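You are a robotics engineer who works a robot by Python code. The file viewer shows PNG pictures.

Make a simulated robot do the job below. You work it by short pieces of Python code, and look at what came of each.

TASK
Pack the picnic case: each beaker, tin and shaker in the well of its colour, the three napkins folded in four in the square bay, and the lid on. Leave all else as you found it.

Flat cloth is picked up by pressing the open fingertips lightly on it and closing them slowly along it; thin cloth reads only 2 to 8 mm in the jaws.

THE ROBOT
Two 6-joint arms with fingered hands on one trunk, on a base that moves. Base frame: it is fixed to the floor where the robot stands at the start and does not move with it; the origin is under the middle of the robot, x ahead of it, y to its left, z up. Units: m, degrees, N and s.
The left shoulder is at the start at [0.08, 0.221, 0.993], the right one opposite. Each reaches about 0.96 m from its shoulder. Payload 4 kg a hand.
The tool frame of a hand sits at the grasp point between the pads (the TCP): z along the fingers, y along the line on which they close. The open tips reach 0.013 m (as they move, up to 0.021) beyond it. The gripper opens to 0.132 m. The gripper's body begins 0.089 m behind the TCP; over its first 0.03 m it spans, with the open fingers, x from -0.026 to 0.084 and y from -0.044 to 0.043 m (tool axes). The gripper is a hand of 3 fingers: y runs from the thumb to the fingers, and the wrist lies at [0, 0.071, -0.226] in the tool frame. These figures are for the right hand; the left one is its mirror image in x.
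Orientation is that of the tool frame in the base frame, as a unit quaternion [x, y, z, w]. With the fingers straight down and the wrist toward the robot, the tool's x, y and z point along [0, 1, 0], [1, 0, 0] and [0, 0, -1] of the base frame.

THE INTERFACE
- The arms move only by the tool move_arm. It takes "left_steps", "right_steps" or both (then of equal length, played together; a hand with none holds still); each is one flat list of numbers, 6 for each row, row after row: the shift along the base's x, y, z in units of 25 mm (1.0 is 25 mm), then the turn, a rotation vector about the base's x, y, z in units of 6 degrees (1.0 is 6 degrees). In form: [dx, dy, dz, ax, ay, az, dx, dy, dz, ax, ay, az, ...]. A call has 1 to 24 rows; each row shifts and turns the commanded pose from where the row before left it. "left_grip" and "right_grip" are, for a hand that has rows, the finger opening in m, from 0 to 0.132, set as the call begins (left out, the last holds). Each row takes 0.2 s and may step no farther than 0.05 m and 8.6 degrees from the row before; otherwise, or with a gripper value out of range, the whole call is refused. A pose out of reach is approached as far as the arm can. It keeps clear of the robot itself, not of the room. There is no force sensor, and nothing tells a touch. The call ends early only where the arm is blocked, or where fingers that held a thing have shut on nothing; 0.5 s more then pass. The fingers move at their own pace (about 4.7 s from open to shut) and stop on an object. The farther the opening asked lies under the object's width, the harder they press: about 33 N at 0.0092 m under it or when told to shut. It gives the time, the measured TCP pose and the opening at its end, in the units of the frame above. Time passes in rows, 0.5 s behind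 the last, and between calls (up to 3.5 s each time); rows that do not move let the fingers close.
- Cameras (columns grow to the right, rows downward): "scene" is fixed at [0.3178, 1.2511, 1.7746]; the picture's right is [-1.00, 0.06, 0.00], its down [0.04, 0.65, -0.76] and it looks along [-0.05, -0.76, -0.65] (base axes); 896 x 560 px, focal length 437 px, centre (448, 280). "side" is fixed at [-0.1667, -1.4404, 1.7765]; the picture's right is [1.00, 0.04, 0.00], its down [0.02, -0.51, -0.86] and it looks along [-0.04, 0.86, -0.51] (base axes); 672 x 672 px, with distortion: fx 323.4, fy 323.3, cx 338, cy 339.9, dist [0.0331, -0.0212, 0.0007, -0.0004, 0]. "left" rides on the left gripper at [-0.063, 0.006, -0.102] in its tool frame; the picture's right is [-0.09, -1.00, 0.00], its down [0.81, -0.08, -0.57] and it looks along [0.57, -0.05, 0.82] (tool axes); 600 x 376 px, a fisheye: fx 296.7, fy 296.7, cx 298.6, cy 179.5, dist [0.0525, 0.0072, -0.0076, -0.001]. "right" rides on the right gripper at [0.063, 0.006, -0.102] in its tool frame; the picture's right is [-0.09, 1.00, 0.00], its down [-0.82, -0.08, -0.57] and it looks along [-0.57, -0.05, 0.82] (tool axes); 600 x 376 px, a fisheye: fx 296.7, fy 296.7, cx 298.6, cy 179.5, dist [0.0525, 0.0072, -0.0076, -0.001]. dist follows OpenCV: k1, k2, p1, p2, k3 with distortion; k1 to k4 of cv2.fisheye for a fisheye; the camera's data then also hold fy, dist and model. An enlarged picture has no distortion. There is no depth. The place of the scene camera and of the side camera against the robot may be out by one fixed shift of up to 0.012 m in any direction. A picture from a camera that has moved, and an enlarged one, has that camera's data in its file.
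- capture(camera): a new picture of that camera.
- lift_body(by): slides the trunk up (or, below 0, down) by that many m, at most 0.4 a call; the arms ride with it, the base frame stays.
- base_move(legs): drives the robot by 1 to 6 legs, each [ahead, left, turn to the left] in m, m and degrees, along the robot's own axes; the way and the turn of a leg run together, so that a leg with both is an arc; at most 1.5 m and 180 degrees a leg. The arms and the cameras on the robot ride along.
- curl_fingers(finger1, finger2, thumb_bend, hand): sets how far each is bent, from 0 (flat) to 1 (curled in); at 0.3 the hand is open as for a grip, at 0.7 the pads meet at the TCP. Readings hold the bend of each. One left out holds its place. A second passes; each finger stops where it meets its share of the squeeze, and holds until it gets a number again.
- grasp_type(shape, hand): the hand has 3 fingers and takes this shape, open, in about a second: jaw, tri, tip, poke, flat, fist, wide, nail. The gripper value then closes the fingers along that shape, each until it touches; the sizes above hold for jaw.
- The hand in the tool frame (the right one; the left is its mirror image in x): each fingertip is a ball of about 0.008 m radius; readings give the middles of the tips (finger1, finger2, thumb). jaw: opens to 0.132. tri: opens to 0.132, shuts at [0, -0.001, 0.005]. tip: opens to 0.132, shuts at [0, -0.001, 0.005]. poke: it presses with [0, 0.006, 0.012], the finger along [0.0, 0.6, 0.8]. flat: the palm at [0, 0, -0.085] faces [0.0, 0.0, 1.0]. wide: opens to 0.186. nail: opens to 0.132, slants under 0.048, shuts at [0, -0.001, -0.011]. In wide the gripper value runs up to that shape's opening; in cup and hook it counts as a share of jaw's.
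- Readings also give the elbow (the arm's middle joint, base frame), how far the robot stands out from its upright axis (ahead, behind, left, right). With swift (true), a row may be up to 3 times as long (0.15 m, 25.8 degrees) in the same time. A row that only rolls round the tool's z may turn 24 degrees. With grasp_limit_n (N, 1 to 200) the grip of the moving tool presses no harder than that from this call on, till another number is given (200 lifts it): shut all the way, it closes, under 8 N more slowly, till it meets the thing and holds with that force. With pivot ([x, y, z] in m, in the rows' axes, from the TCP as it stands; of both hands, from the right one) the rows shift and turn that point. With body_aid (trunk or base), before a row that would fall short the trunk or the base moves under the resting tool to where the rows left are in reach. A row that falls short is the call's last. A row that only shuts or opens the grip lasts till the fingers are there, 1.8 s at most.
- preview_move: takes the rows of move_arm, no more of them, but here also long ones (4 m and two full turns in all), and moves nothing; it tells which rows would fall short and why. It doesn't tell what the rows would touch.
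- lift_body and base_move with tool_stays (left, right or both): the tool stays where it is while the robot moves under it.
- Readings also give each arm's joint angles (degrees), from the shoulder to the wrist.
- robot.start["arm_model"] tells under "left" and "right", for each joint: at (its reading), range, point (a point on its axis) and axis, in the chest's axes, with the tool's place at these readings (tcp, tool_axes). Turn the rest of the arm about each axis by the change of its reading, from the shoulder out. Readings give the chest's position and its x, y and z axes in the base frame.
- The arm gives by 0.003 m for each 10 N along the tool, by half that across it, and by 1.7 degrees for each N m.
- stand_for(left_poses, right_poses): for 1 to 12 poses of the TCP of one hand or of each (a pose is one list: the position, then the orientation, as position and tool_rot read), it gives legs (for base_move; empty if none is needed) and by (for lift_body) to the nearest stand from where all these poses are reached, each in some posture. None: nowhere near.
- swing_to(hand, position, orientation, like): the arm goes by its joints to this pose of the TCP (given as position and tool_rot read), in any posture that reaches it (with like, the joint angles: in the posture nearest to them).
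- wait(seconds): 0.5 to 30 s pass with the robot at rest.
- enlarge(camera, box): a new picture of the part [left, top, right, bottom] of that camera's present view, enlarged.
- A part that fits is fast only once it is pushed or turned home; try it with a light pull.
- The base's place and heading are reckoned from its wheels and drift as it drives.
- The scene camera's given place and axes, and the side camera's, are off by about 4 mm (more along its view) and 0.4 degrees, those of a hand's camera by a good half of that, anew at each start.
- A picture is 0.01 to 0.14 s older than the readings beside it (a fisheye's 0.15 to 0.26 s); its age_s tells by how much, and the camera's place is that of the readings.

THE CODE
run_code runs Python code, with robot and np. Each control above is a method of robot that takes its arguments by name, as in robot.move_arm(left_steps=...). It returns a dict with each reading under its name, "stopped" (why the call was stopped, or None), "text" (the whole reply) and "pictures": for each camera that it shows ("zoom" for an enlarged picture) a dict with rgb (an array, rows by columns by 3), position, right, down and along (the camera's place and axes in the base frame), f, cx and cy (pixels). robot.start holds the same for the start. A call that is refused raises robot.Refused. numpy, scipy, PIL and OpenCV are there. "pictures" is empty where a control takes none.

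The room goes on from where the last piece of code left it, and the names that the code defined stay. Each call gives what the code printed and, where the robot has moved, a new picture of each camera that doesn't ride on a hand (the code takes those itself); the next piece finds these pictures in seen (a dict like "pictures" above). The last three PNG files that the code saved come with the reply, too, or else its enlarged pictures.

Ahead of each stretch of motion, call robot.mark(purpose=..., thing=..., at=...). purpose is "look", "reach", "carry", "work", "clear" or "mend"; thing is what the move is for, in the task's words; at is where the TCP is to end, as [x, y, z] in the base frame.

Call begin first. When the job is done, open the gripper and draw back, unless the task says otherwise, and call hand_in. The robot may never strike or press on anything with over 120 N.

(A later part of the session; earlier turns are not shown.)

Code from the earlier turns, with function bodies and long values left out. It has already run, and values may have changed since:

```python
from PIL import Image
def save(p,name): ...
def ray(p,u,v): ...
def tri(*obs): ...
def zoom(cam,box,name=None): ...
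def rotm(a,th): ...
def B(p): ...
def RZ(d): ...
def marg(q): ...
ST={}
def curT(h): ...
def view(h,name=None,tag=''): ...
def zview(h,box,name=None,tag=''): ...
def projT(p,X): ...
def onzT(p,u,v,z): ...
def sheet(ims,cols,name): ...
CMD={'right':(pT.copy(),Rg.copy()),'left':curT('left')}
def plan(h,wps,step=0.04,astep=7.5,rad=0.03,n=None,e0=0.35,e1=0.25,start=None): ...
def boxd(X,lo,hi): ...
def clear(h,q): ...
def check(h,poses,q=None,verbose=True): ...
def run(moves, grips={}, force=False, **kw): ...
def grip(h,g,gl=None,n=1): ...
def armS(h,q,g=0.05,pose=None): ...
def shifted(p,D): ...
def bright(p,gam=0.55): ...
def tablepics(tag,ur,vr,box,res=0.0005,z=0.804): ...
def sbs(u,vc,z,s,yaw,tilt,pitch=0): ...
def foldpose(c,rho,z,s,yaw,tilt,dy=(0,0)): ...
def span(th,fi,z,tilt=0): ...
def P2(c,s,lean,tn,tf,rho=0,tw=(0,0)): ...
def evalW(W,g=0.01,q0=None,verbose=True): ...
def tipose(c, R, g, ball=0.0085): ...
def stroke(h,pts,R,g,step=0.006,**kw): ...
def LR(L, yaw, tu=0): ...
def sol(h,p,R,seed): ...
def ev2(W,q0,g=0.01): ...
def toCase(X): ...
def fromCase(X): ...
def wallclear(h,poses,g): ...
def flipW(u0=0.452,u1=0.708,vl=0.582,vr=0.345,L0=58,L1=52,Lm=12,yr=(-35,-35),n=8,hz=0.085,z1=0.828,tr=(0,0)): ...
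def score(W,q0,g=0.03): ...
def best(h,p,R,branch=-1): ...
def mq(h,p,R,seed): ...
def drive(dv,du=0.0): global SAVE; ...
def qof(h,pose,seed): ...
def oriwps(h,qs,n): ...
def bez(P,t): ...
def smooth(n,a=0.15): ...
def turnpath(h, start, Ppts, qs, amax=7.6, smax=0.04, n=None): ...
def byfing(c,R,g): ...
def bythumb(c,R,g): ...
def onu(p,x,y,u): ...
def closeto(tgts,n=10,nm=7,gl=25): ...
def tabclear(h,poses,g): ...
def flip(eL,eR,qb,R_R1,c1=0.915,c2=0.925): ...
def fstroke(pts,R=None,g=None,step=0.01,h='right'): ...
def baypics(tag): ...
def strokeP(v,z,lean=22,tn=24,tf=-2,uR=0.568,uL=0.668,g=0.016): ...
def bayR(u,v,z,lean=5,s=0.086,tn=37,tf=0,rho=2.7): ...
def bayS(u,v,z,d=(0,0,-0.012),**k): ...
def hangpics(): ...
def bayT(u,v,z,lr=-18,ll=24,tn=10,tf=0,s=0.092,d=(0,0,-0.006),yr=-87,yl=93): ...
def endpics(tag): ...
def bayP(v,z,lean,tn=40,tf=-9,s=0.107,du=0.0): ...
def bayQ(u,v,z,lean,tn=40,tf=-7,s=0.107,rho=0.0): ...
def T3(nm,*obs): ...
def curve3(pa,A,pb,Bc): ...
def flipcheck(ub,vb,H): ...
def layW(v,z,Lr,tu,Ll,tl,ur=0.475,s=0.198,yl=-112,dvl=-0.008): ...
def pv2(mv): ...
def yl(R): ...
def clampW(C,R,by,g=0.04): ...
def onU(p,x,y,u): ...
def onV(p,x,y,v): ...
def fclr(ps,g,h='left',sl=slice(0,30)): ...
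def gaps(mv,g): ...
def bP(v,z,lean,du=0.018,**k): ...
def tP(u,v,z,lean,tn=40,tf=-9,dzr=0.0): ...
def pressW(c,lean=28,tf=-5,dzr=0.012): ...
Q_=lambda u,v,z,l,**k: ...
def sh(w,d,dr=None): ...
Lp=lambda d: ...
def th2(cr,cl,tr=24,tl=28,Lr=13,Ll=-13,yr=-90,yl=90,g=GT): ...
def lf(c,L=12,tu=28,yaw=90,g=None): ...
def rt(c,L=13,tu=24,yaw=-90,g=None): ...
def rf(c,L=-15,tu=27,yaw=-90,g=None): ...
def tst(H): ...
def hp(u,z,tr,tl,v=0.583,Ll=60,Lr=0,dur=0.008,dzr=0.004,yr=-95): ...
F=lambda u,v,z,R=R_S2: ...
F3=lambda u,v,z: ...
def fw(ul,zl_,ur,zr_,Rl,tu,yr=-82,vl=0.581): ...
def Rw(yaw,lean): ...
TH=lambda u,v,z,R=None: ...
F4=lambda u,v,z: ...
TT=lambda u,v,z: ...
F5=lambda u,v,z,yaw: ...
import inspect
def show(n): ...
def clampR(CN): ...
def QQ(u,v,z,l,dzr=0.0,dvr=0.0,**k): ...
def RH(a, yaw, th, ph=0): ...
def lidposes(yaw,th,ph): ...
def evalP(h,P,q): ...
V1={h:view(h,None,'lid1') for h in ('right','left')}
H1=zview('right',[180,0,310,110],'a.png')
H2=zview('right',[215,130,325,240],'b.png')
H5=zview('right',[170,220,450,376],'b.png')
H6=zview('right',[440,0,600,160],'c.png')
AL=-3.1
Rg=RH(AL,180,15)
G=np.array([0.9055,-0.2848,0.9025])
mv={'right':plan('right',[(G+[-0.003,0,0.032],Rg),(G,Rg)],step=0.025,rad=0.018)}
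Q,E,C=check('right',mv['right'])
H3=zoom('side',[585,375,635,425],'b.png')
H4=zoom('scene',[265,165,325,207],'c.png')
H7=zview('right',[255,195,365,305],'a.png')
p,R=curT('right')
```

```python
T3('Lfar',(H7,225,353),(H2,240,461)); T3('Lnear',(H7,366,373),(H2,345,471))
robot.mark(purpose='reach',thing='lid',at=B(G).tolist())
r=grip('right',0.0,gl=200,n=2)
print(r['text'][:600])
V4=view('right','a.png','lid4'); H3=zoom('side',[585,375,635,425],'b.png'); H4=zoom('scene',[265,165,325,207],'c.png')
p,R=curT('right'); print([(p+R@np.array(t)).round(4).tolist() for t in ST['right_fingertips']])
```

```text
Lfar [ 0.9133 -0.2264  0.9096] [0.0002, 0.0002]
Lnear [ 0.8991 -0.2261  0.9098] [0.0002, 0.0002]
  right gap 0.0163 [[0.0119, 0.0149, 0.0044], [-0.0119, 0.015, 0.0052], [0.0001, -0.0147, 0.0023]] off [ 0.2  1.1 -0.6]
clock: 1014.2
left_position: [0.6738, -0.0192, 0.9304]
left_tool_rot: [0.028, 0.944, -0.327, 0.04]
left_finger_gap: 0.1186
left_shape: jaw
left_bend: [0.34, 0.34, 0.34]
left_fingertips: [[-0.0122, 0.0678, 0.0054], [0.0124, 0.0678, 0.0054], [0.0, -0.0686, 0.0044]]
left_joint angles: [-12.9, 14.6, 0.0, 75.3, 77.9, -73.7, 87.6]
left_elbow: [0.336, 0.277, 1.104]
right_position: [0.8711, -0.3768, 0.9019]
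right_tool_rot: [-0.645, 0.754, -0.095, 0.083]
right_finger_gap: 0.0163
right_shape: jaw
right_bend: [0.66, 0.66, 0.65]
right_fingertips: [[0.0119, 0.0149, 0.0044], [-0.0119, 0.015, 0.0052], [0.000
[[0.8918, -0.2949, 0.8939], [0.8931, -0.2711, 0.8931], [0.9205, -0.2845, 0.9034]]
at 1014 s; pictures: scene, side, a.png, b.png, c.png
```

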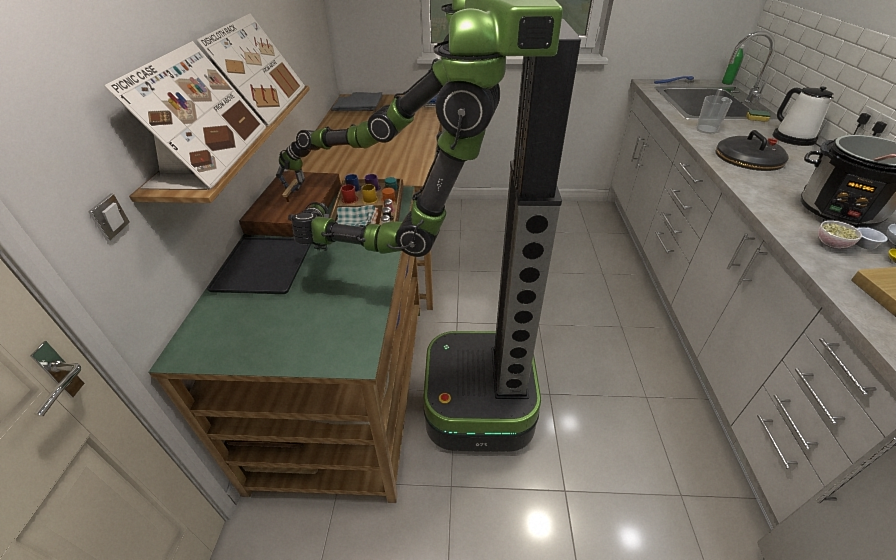

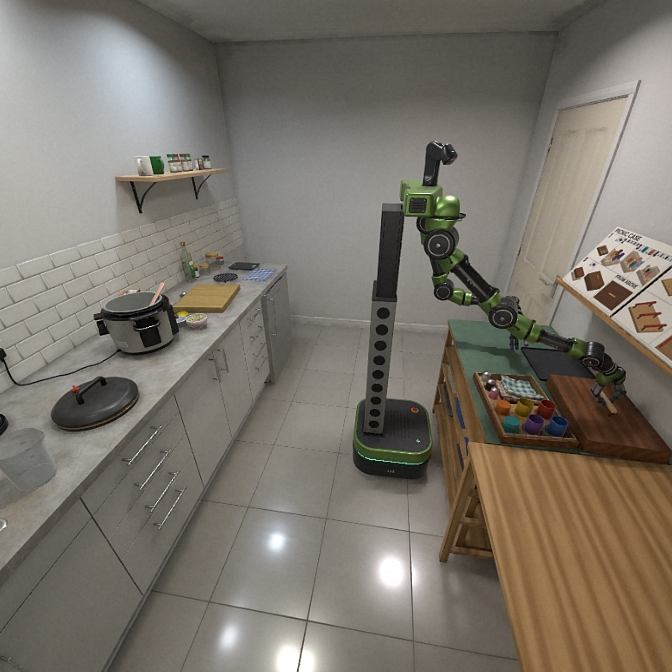

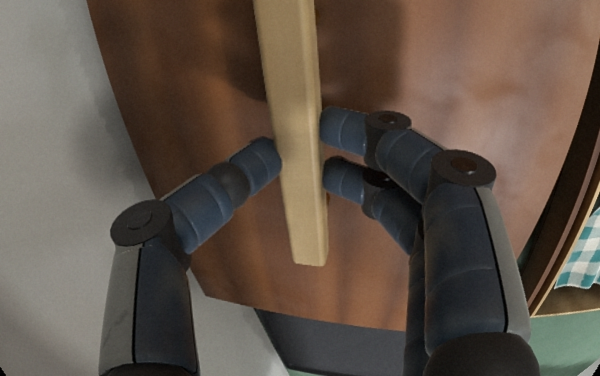

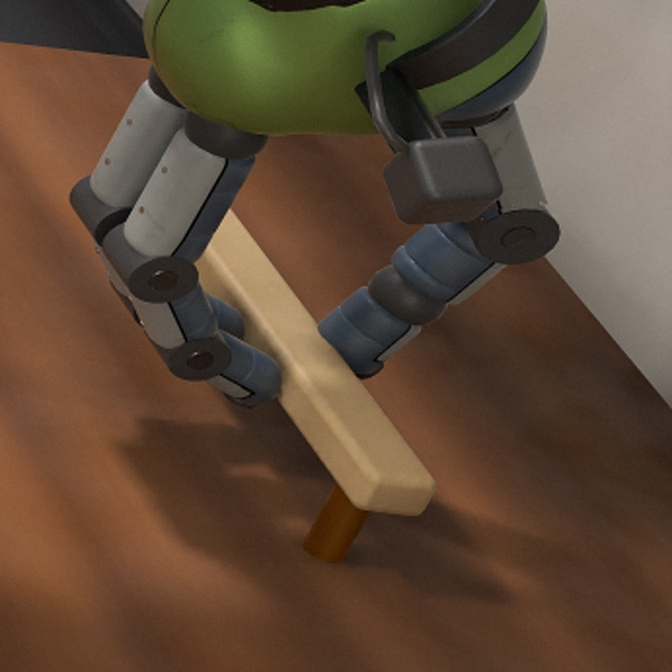

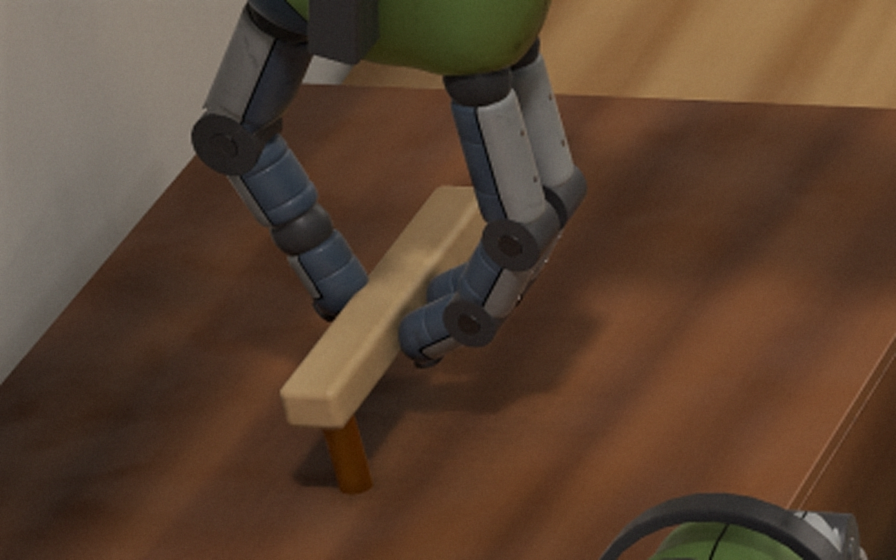

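```python
REFBOX=[170,220,450,376]
REF=dict(full=V4,z1=zview('right',REFBOX),z2=zview('right',[440,0,600,300]),z3=zview('right',[60,0,220,300]),pose=curT('right'))
REFS=dict(s=zoom('scene',[235,165,345,245]),d=zoom('side',[540,360,672,470]),l=zview('left',[330,0,560,100]))
p,R=CMD['right']
mv={'right':[(p+np.array([0,0,d]),R) for d in (0.002,0.006,0.012,0.019,0.024)]}
robot.mark(purpose='carry',thing='lid',at=B(np.array([0.59,-0.28,0.94])).tolist())
run(mv,force=True)
print(ST['right_fingertips'])
N1=zview('right',REFBOX); sheet([Image.fromarray(REF['z1']['rgb']),Image.fromarray(N1['rgb'])],2,'a.png')
zs=zoom('scene',[235,165,345,245],'b.png'); zd=zoom('side',[540,360,672,470],'c.png')
```

```text
right 5 rows err 0.0000 marg 18 shelf/table/wall [0.014 0.173 0.115] q [ 18.  41.  44.  21. -32. 154.] maxdq 2
  right at [ 0.9051 -0.2839  0.9265] off [-0.4  0.9  0. ] 0.3 deg gap 0.0165 H 1.4572
[[0.0122, 0.0153, 0.0055], [-0.0117, 0.016, 0.0047], [-0.0001, -0.0132, 0.0019]]
at 1016 s; pictures: scene, side, a.png, b.png, c.png
```

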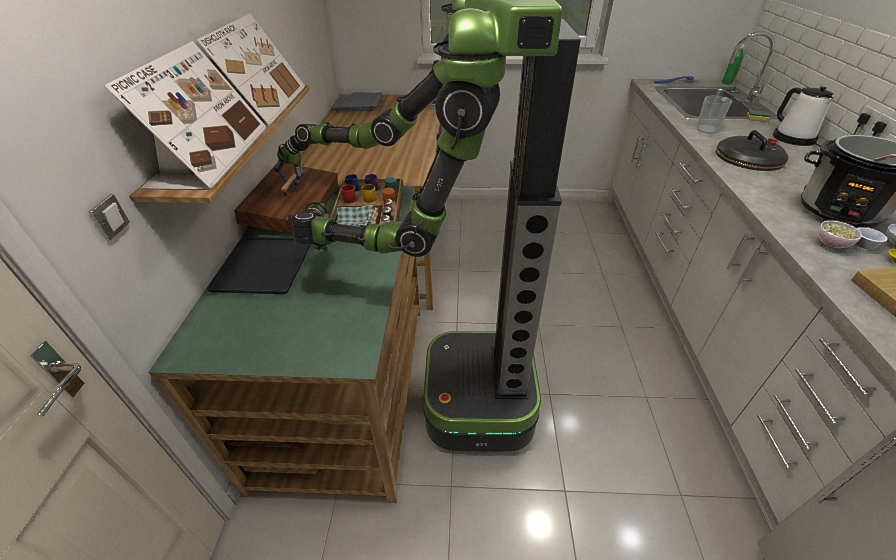

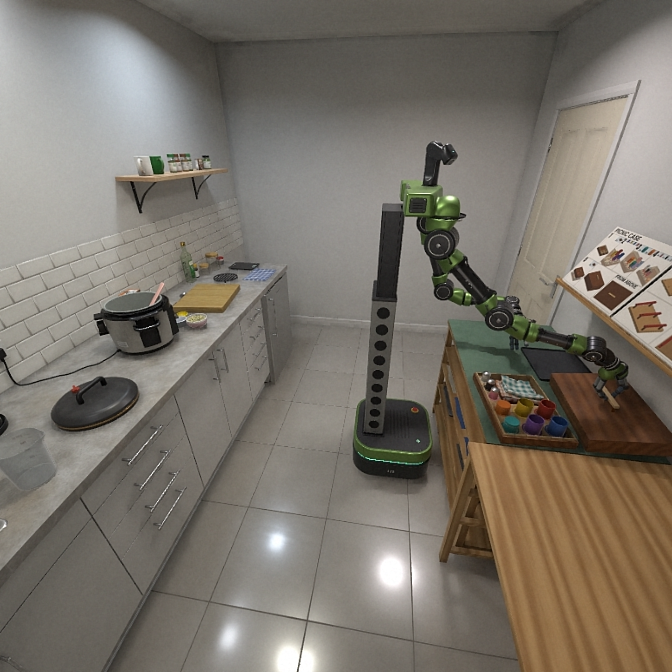

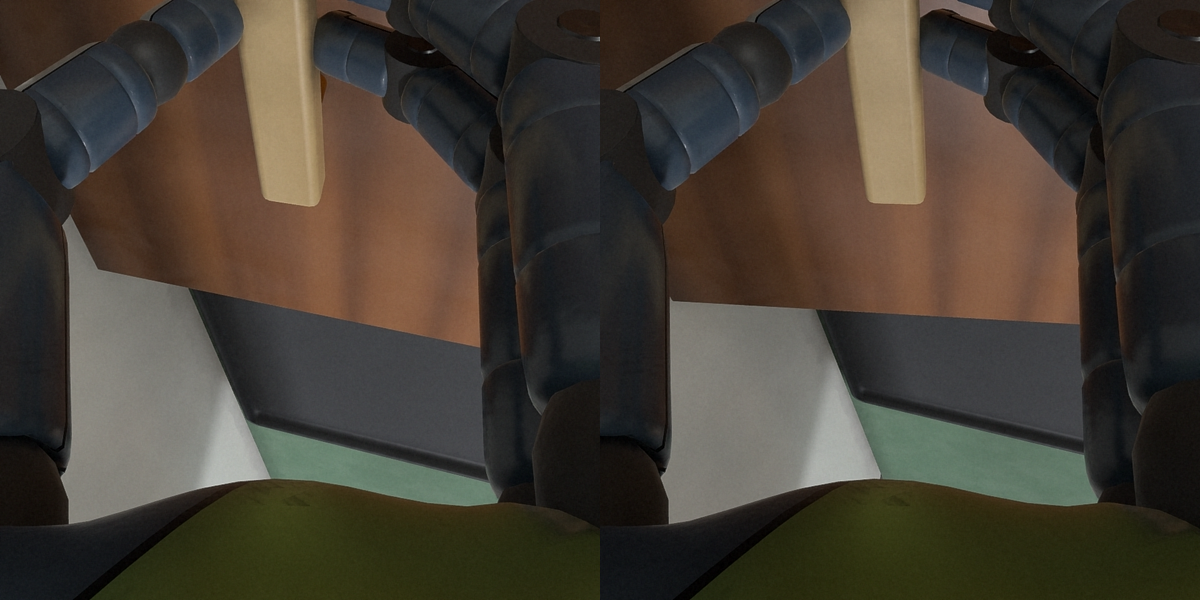

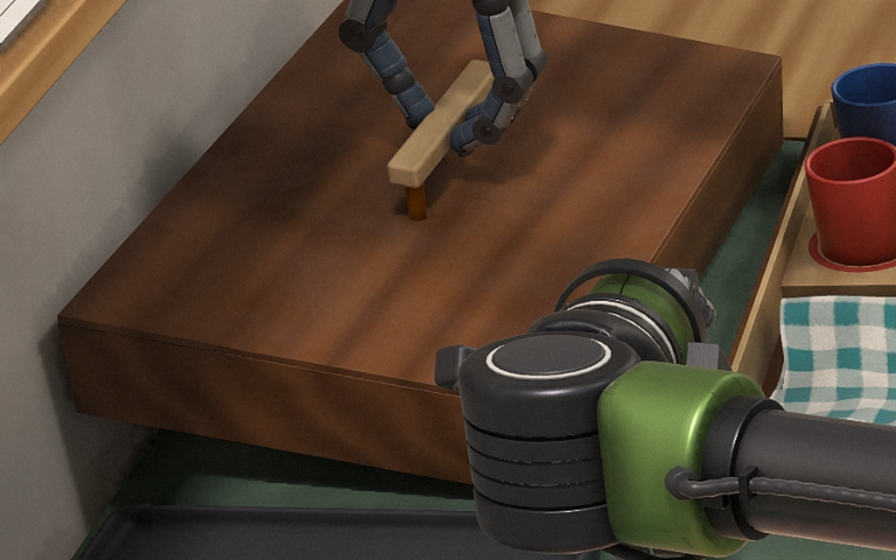

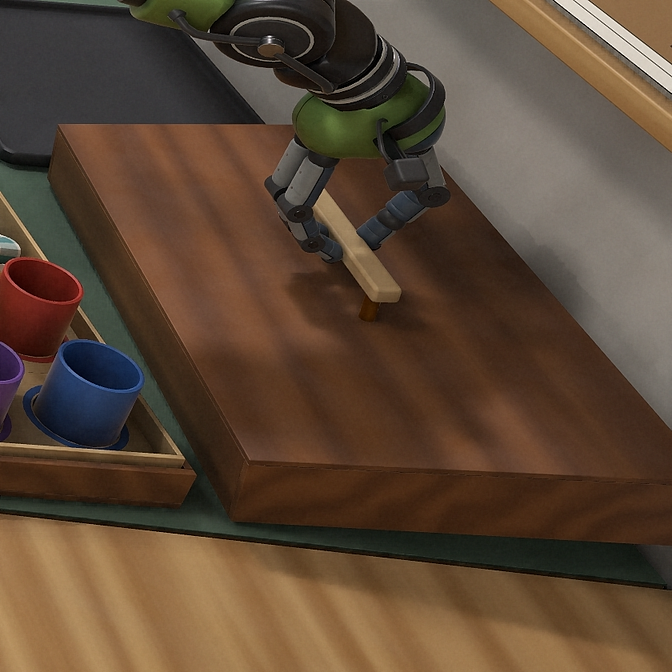

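```python
OFF=np.array([0.0113,0.0107,0.001])
print('NR now',T3('NR',(zd,248,461),(zs,781,56))+OFF)
z0s=zoom('scene',[225,195,275,250],'a.png'); z1s=zoom('scene',[120,150,240,215],'b.png'); z1d=zoom('side',[545,250,615,320],'c.png')
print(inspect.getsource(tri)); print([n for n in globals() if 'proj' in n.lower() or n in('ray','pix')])
```

```text
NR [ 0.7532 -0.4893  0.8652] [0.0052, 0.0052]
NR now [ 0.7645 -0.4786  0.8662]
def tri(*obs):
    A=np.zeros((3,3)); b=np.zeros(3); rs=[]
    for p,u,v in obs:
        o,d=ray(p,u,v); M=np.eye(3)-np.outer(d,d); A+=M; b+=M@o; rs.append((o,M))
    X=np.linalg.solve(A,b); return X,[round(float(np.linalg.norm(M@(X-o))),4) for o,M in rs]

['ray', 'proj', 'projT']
at 1016 s; pictures: a.png, b.png, c.png
```

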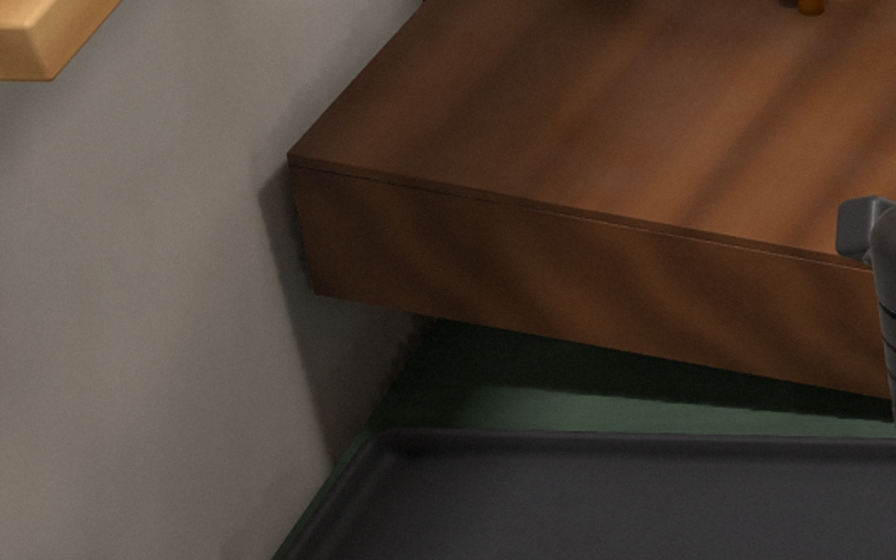

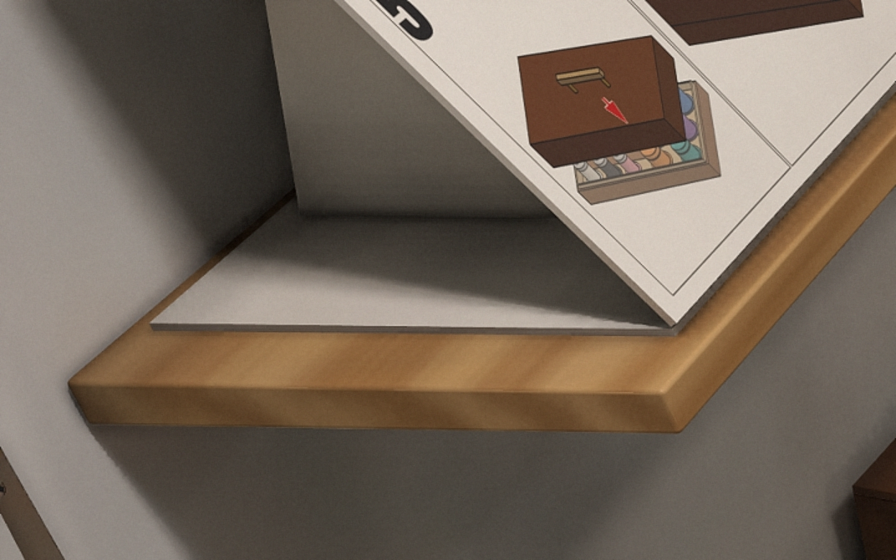

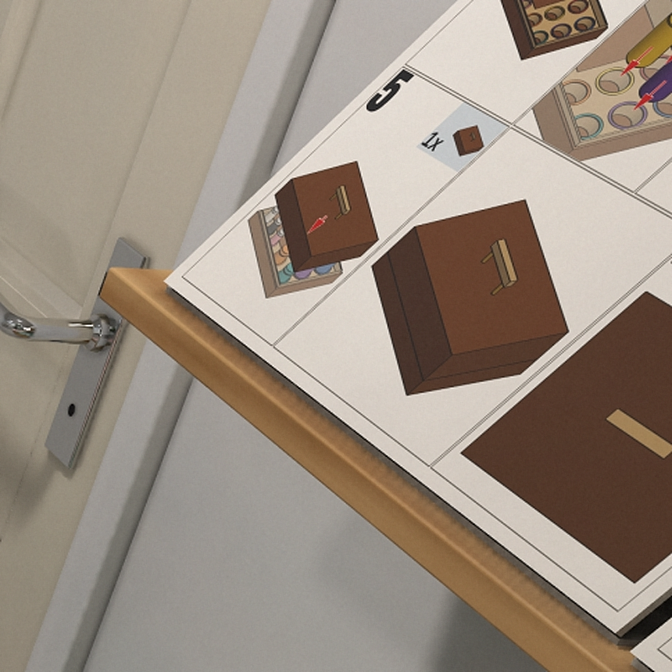

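```python
sb=T3('shelf bot',(z1s,683,431),(z1d,99,295))+OFF; st=T3('shelf top',(z1s,666,393),(z1d,108,269))+OFF; print(sb,st)
# move each fixed camera so that it agrees with the robot's frame at the thumb
def camfix(p,x,y,Xt):
    o,d=ray(p,x,y); X=B(Xt); return X-(o+d*np.dot(X-o,d))
print('wall',onzT(z1s,68,381,st[2]-0.001)+OFF, onzT(z1s,666,393,st[2]-0.001)+OFF)
zfull=zoom('side',[545,290,672,420]); 
for x,y in ((108,18),(400,255),(671,465)):
    print('edge',onzT(zfull,x,y,sb[2]-0.001))
print('edge',onzT(z1d,99,295,sb[2]-0.001))
save(zfull,'a.png')
```

```text
shelf bot [0.8491 0.3025 1.1838] [0.0063, 0.0063]
shelf top [0.8494 0.3025 1.1986] [0.0059, 0.0059]
[0.8604 0.3132 1.1848] [0.8607 0.3132 1.1996]
wall [1.0631 0.3215 1.1996] [0.8519 0.3212 1.1996]
edge [0.8317 0.1392 1.1838]
edge [ 0.8418 -0.2954  1.1838]
edge [ 0.8543 -0.5355  1.1838]
edge [0.8603 0.3168 1.1838]
at 1016 s; pictures: a.png
```

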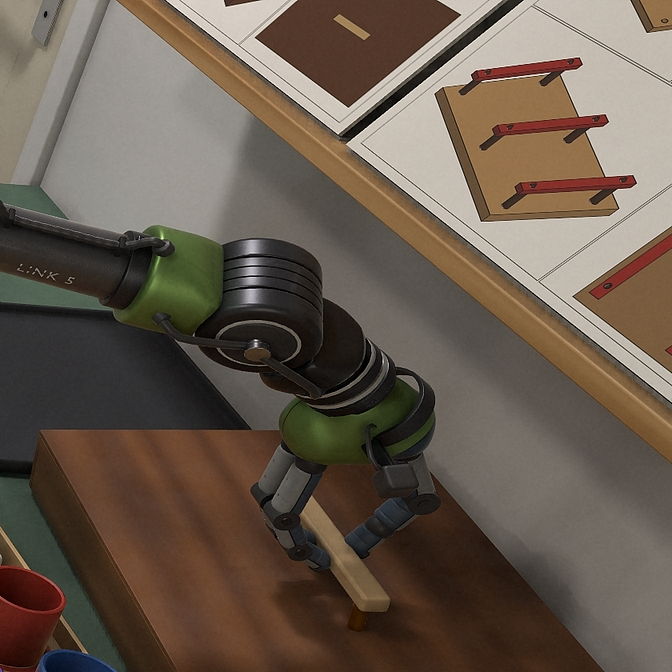

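```python
LA=zview('left',[300,20,380,100],'a.png'); LB=zview('left',[290,215,370,295],'b.png'); LC=zview('left',[440,20,520,100],'c.png')
```

```text
at 1016 s; pictures: a.png, b.png, c.png
```

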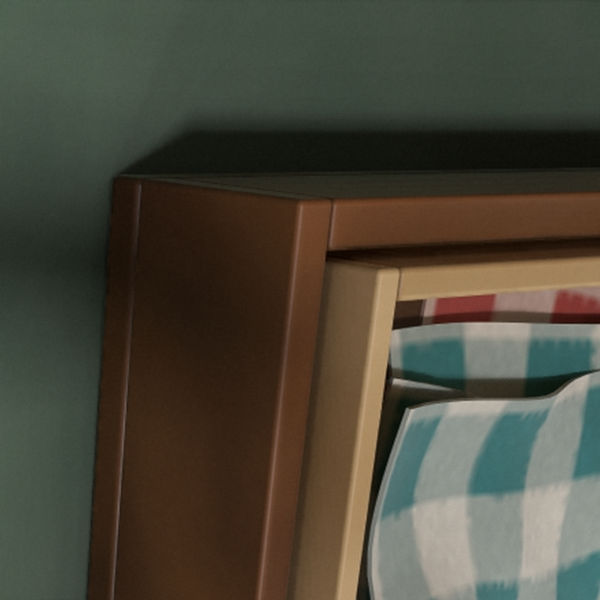

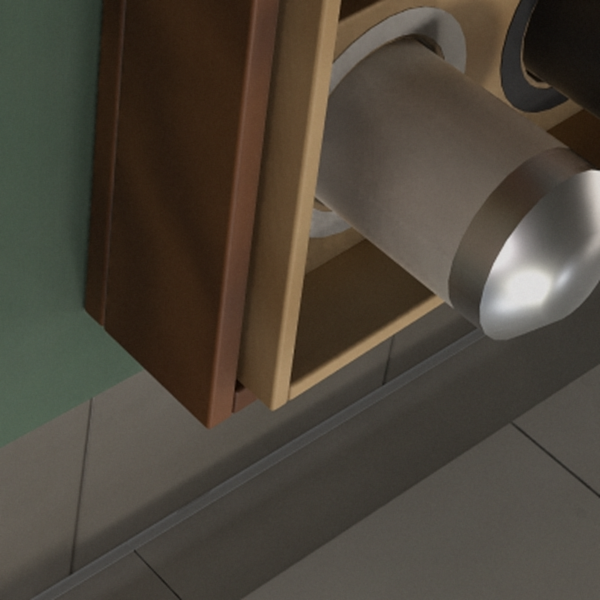

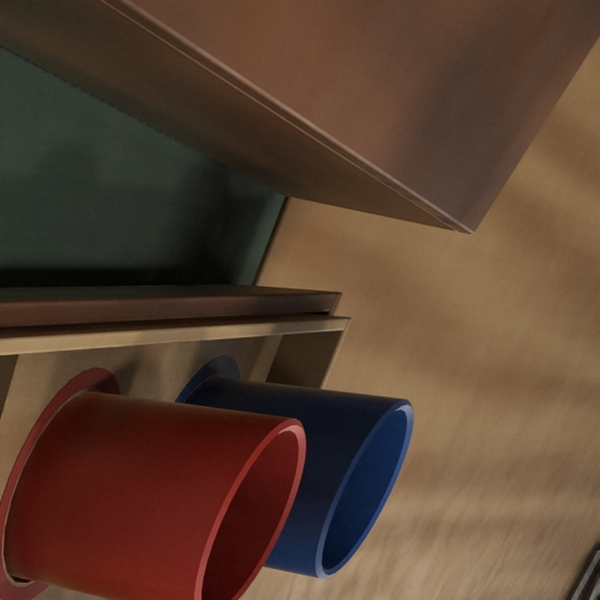

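```python
from scipy.optimize import least_squares
obs=[(LA,'o',1,1,'t',301,199),(LA,'o',1,1,'b',114,177),(LA,'r',1,1,'t',378,267),(LB,'o',-1,1,'t',211,428),(LB,'o',-1,1,'b',84,307),(LB,'r',-1,1,'t',273,410),(LC,'o',1,-1,'t',341,293),(LC,'r',1,-1,'t',351,317),(LC,'o',1,-1,'b',253,286)]
def casept(x,k,su,sv,tb):
    cu,cv,a,W_,L_,zo,zr,ins=x[:8]; d=ins if k=='r' else 0
    return np.array([cu,cv,0])+RZ(a)@np.array([su*(W_/2-d),sv*(L_/2-d),0.80 if tb=='b' else (zr if k=='r' else zo)])
def res(x): return np.concatenate([(projT(p,casept(x,k,su,sv,tb))[0]-[px,py])/p['f']*1000 for p,k,su,sv,tb,px,py in obs])
s=least_squares(res,[0.59,-0.28,3,0.277,0.417,0.836,0.843,0.008]); print(s.x.round(4),res(s.x).round(1))
CX=s.x.copy()
for o in obs: print(o[1:5],casept(CX,*o[1:5]).round(4))
print('lid NR',onzT(LC,473,232,0.866),'blue',onzT(LC,402,400,0.884),'red',onzT(LC,295,420,0.884))
```

```text
[ 0.596  -0.2887  3.9922  0.2738  0.425   0.8341  0.8419  0.0074] [-1.4  0.2  3.1 -0.7 -0.7  0.8 -2.2 -1.1  2.3  2.9 -1.7 -2.   4.2 -0.2  3.4  0.6 -7.  -0.6]
('o', 1, 1, 't') [ 0.7178 -0.0672  0.8341]
('o', 1, 1, 'b') [ 0.7178 -0.0672  0.8   ]
('r', 1, 1, 't') [ 0.7109 -0.075   0.8419]
('o', -1, 1, 't') [ 0.4446 -0.0863  0.8341]
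('o', -1, 1, 'b') [ 0.4446 -0.0863  0.8   ]
('r', -1, 1, 't') [ 0.4525 -0.0931  0.8419]
('o', 1, -1, 't') [ 0.7474 -0.4912  0.8341]
('r', 1, -1, 't') [ 0.7395 -0.4844  0.8419]
('o', 1, -1, 'b') [ 0.7474 -0.4912  0.8   ]
lid NR [ 0.7673 -0.4801  0.866 ] blue [ 0.7162 -0.4109  0.884 ] red [ 0.7095 -0.3211  0.884 ]
at 1016 s; pictures: none, as the robot has not moved
```

```python
def clear2(h,q):
    S=armS(h,q,0.016); X,r=S[:,:3],S[:,3]
    return min((boxd(X,[0.857,-0.7,1.182],[1.1,0.32,1.21])-r).min(),(boxd(X,[0.875,-0.7,1.2],[1.1,0.29,1.5])-r).min())
def lidpts(p,a,tilt):
    s=np.linspace(-1,1,25); E=np.array([[x*0.1385,y*0.2085,-0.0985] for x in (-1,1) for y in s]+[[x*0.1385,y*0.2085,-0.0985] for y in (-1,1) for x in s])
    return p+[0.001,0,-0.004]+E@(RZ(a)@rotm([0,1,0],-np.radians(tilt))).T
def lidclear(p,a,tilt):
    E=lidpts(p,a,tilt); L=(E-[0.595,-0.286,0])@RZ(3.7)
    return boxd(L,[-0.139,-0.211,0],[0.139,0.211,0.843]).min(),boxd(L,[-0.125,-0.19,0],[0.118,0.19,0.885]).min(),E[:,2].min()-0.8,1.066-E[:,0].max()
PATH=[((0.893,-0.284,0.938),-1.5,15),((0.882,-0.283,0.965),2,15),((0.872,-0.283,0.998),3.5,15),((0.84,-0.283,1.034),3.7,15),((0.78,-0.284,1.036),3.7,8),((0.70,-0.285,1.022),3.7,0),((0.60,-0.286,1.008),3.7,0)]
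W=[(np.array(p),RH(a,180,t)) for p,a,t in PATH]
mv={'right':plan('right',W,step=0.025,astep=4,rad=0.025)}
Q,E,C=check('right',mv['right'])
for (p,R),q in zip(mv['right'],Q):
    th=np.degrees(np.arcsin(np.hypot(*R[:2,2]))); a=np.degrees(np.arctan2(R[0,0],-R[1,0]))
    print(p.round(3),'a%.1f th%.1f'%(a,th),'shelf %.3f'%clear2('right',q),'m%d'%marg(q),np.round(lidclear(p,a,0.7*th),3),np.round(lidclear(p,a,th),3))
print(gaps(mv,0.12)); pv2(mv)
```

```text
right 17 rows err 0.0001 marg 15 shelf/table/wall [0.005 0.202 0.124] q [ 31.   5. 117.  20. -87. 153.] maxdq 7
[ 0.897 -0.284  0.934] a-2.0 th15.0 shelf 0.045 m17 [0.025 0.048 0.008 0.006] [ 0.035  0.058 -0.001  0.001]
[ 0.887 -0.283  0.952] a0.3 th15.0 shelf 0.040 m19 [0.024 0.047 0.025 0.022] [0.034 0.056 0.017 0.017]
[ 0.879 -0.283  0.975] a2.4 th15.0 shelf 0.029 m20 [0.024 0.045 0.049 0.023] [0.033 0.055 0.04  0.018]
[ 0.87  -0.283  0.998] a3.5 th15.0 shelf 0.016 m19 [0.033 0.038 0.072 0.029] [0.034 0.048 0.063 0.024]
[ 0.855 -0.283  1.017] a3.6 th15.0 shelf 0.012 m18 [0.048 0.025 0.091 0.043] [0.041 0.034 0.082 0.038]
[ 0.834 -0.283  1.031] a3.7 th14.6 shelf 0.016 m17 [0.063 0.021 0.106 0.064] [0.054 0.018 0.097 0.059]
[ 0.81  -0.283  1.035] a3.7 th11.5 shelf 0.030 m16 [0.071 0.029 0.114 0.091] [0.064 0.022 0.107 0.086]
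[ 0.785 -0.284  1.035] a3.7 th8.7 shelf 0.047 m15 [0.075 0.033 0.118 0.118] [0.07  0.028 0.113 0.115]
[ 0.761 -0.284  1.033] a3.7 th6.1 shelf 0.066 m14 [0.077 0.035 0.12  0.146] [0.073 0.031 0.116 0.143]
[ 0.736 -0.285  1.028] a3.7 th3.6 shelf 0.086 m14 [0.077 0.035 0.12  0.173] [0.074 0.032 0.117 0.171]
[ 0.712 -0.285  1.024] a3.7 th1.2 shelf 0.105 m15 [0.077 0.035 0.12  0.2  ] [0.076 0.034 0.119 0.199]
[ 0.688 -0.285  1.02 ] a3.7 th0.0 shelf 0.127 m15 [0.075 0.033 0.118 0.226] [0.075 0.033 0.118 0.226]
[ 0.663 -0.285  1.017] a3.7 th0.0 shelf 0.152 m16 [0.071 0.029 0.114 0.25 ] [0.071 0.029 0.114 0.25 ]
[ 0.639 -0.286  1.013] a3.7 th0.0 shelf 0.177 m17 [0.068 0.026 0.111 0.275] [0.068 0.026 0.111 0.275]
[ 0.62  -0.286  1.011] a3.7 th0.0 shelf 0.195 m18 [0.065 0.023 0.108 0.294] [0.065 0.023 0.108 0.294]
[ 0.608 -0.286  1.009] a3.7 th0.0 shelf 0.208 m18 [0.064 0.022 0.107 0.306] [0.064 0.022 0.107 0.306]
[ 0.6   -0.286  1.008] a3.7 th0.0 shelf 0.215 m19 [0.062 0.022 0.105 0.313] [0.062 0.022 0.105 0.313]
[0.236, 0.241, 0.248, 0.255, 0.261, 0.267, 0.263, 0.258, 0.256, 0.255, 0.257, 0.26, 0.264, 0.26, 0.258, 0.257, 0.257]
PV: ['every row is in reach']
at 1016 s; pictures: scene, side
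```

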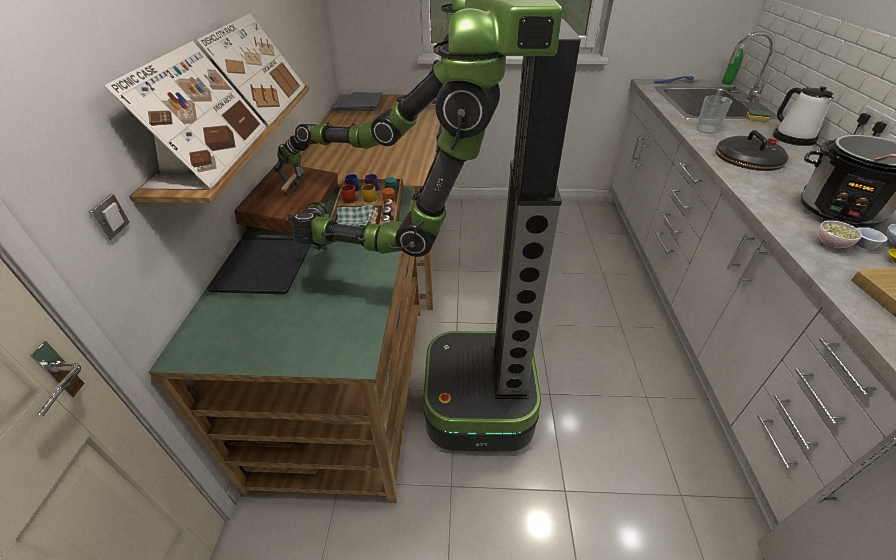

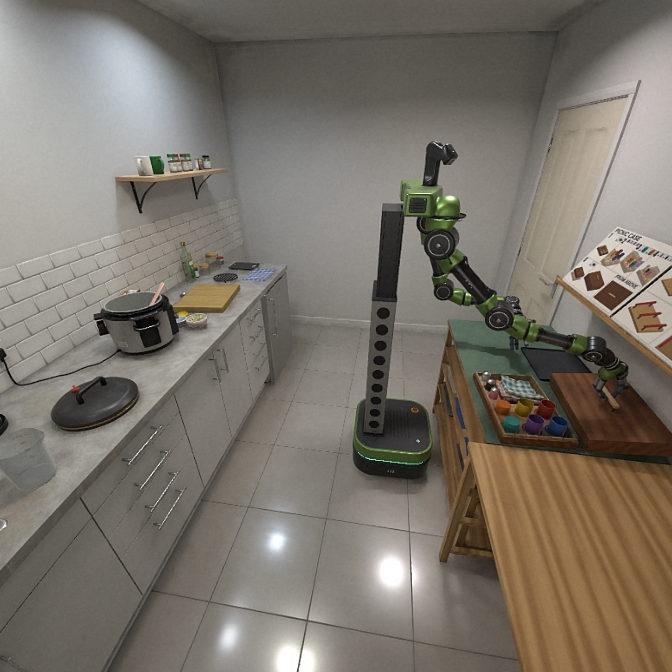

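```python
PATH=[((0.893,-0.284,0.937),-1.5,15),((0.880,-0.283,0.958),1.5,15),((0.871,-0.283,0.978),3.2,15)]
W=[(np.array(p),RH(a,180,t)) for p,a,t in PATH]
mv={'right':plan('right',W,step=0.015,astep=2,rad=0.015)}
Q,E,C=check('right',mv['right'])
print([round(float(clear2('right',q)),3) for q in Q])
if pv2(mv):
    robot.mark(purpose='carry',thing='lid',at=B(np.array([0.595,-0.286,0.94])).tolist())
    run(mv,force=True)
print(ST['right_fingertips'])
N1=zview('right',REFBOX); sheet([Image.fromarray(REF['z1']['rgb']),Image.fromarray(N1['rgb'])],2,'a.png')
zs=zoom('scene',[225,140,375,245],'b.png'); zd=zoom('side',[520,320,672,470],'c.png')
```

```text
right 7 rows err 0.0001 marg 18 shelf/table/wall [0.017 0.199 0.12 ] q [ 20.  33.  66.  24. -48. 151.] maxdq 5
[0.044, 0.047, 0.043, 0.04, 0.036, 0.033, 0.03]
PV: ['every row is in reach']
right 7 rows err 0.0001 marg 18 shelf/table/wall [0.017 0.199 0.12 ] q [ 20.  33.  66.  24. -48. 151.] maxdq 5
  right at [ 0.8711 -0.2816  0.9785] off [0.1 1.4 0.5] 0.3 deg gap 0.0165 H 1.4572
[[0.0122, 0.0153, 0.0055], [-0.0117, 0.016, 0.0047], [-0.0001, -0.0132, 0.0019]]
at 1018 s; pictures: scene, side, a.png, b.png, c.png
```

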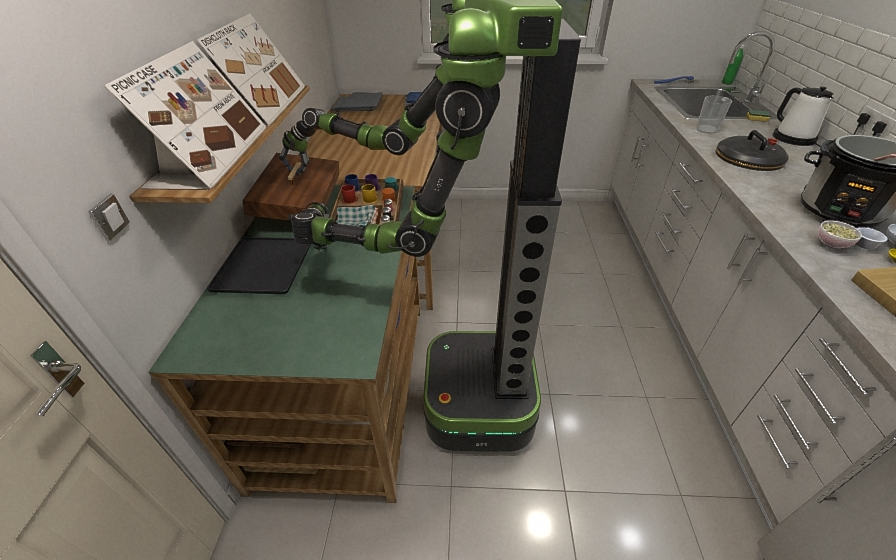

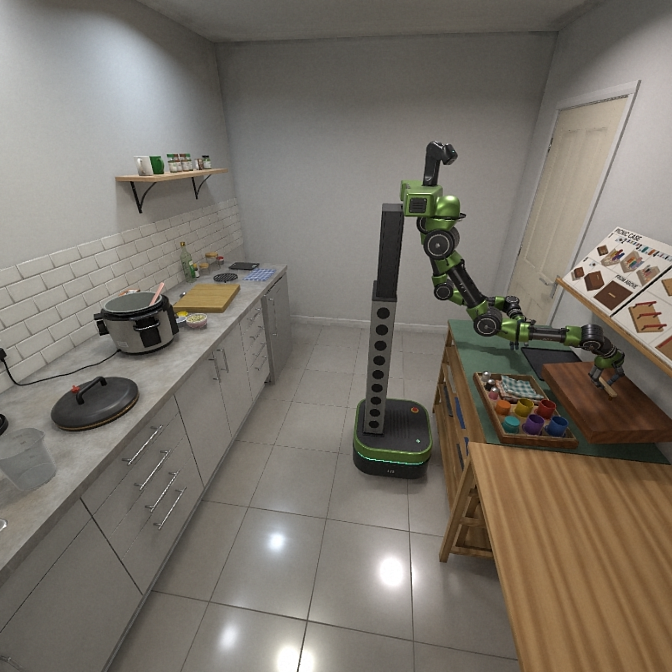

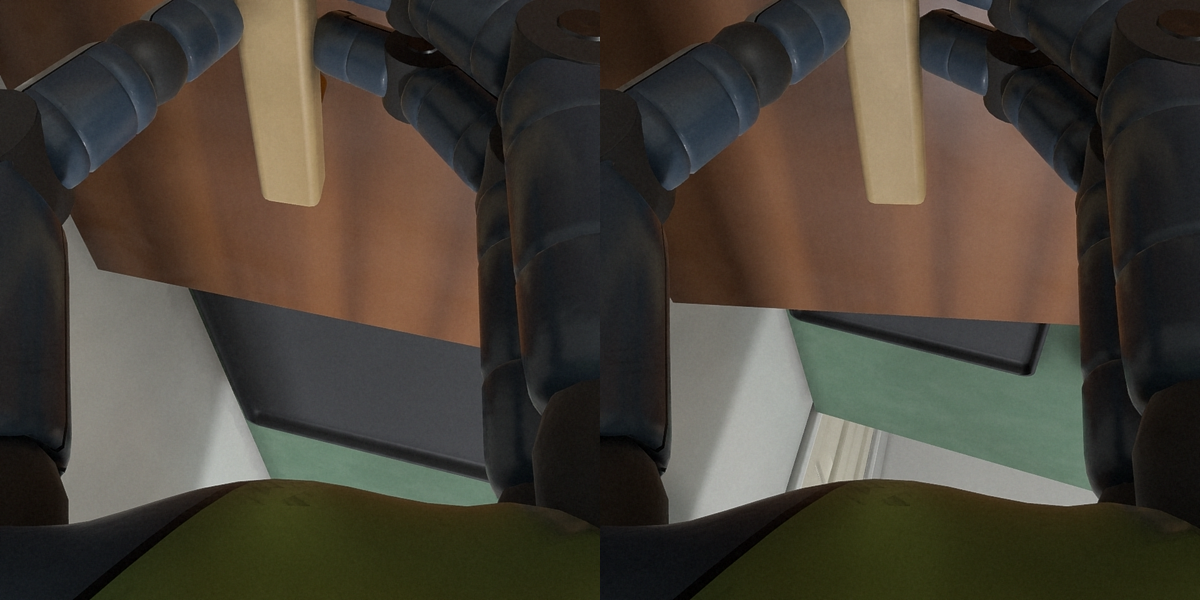

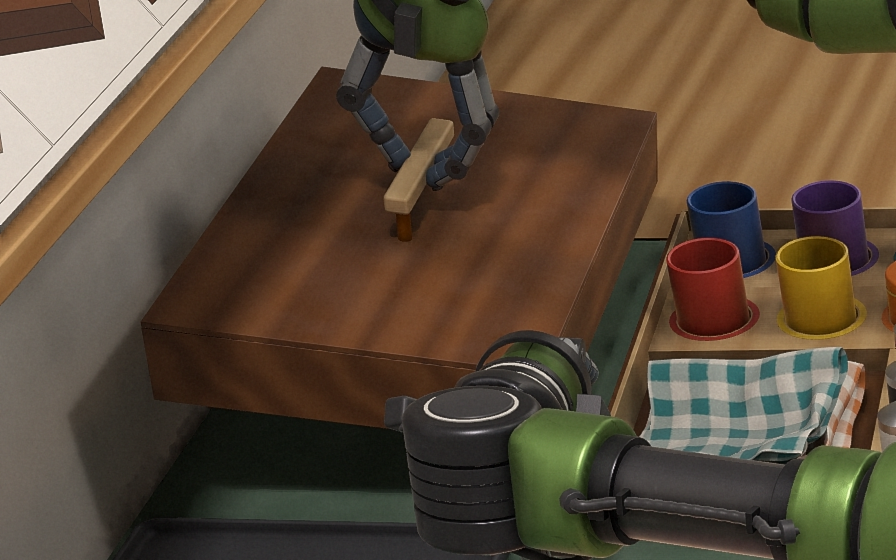

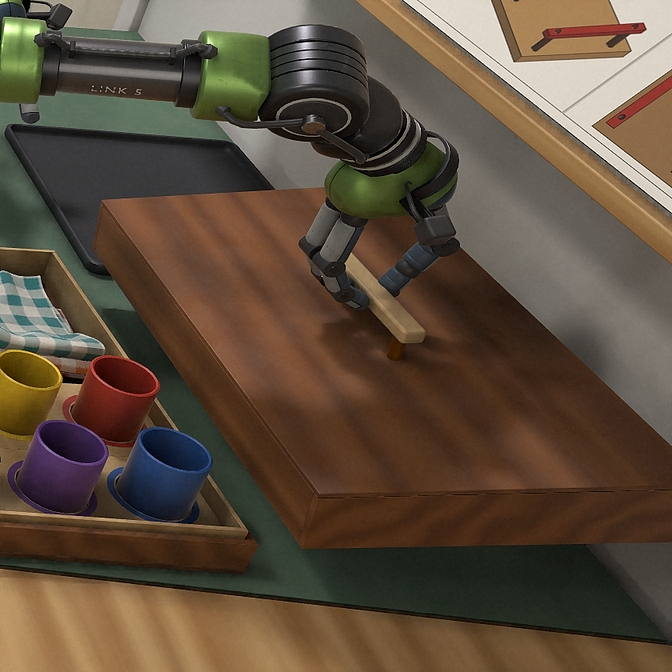

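```python
PATH=[((0.859,-0.283,0.998),3.6,15),((0.826,-0.283,1.029),3.6,15),((0.775,-0.284,1.033),3.6,9),((0.70,-0.285,1.022),3.6,3),((0.595,-0.285,1.006),3.6,3)]
W=[(np.array(p),RH(a,180,t)) for p,a,t in PATH]
mv={'right':plan('right',W,step=0.025,astep=3,rad=0.025)}
Q,E,C=check('right',mv['right'])
print([round(float(clear2('right',q)),3) for q in Q])
for (p,R) in mv['right'][:8]:
    th=np.degrees(np.arcsin(np.hypot(*R[:2,2]))); print(np.round(lidclear(p,3.6,0.75*th),3),end=' ')
if pv2(mv) and min(clear2('right',q) for q in Q)>0.015:
    robot.mark(purpose='carry',thing='lid',at=B(np.array([0.595,-0.286,0.94])).tolist())
    run(mv,force=True)
print(ST['right_fingertips'])
N2=zview('right',REFBOX); al=view('left'); sheet([Image.fromarray(N2['rgb']),Image.fromarray(al['rgb'])],2,'a.png')
zs=zoom('scene',[295,135,425,245],'b.png'); zd=zoom('side',[465,330,605,460],'c.png')
```

```text
right 15 rows err 0.0001 marg 15 shelf/table/wall [0.014 0.242 0.155] q [ 32.   3. 118.  22. -84. 152.] maxdq 6
[0.027, 0.023, 0.022, 0.031, 0.046, 0.063, 0.082, 0.101, 0.121, 0.145, 0.168, 0.191, 0.209, 0.22, 0.227]
[0.022 0.036 0.06  0.032] [0.031 0.025 0.074 0.043] [0.047 0.01  0.09  0.06 ] [0.059 0.017 0.102 0.081] [0.067 0.025 0.11  0.107] [0.071 0.029 0.114 0.133] [0.072 0.03  0.115 0.159] [0.071 0.029 0.114 0.184] PV: ['every row is in reach']
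right 15 rows err 0.0001 marg 15 shelf/table/wall [0.014 0.242 0.155] q [ 32.   3. 118.  22. -84. 152.] maxdq 6
  right at [ 0.5955 -0.2836  1.0071] off [0.5 1.4 1.1] 0.2 deg gap 0.0165 H 1.4572
[[0.0119, 0.0152, 0.0047], [-0.012, 0.0146, 0.0054], [0.0003, -0.0137, 0.0018]]
at 1022 s; pictures: scene, side, a.png, b.png, c.png
```

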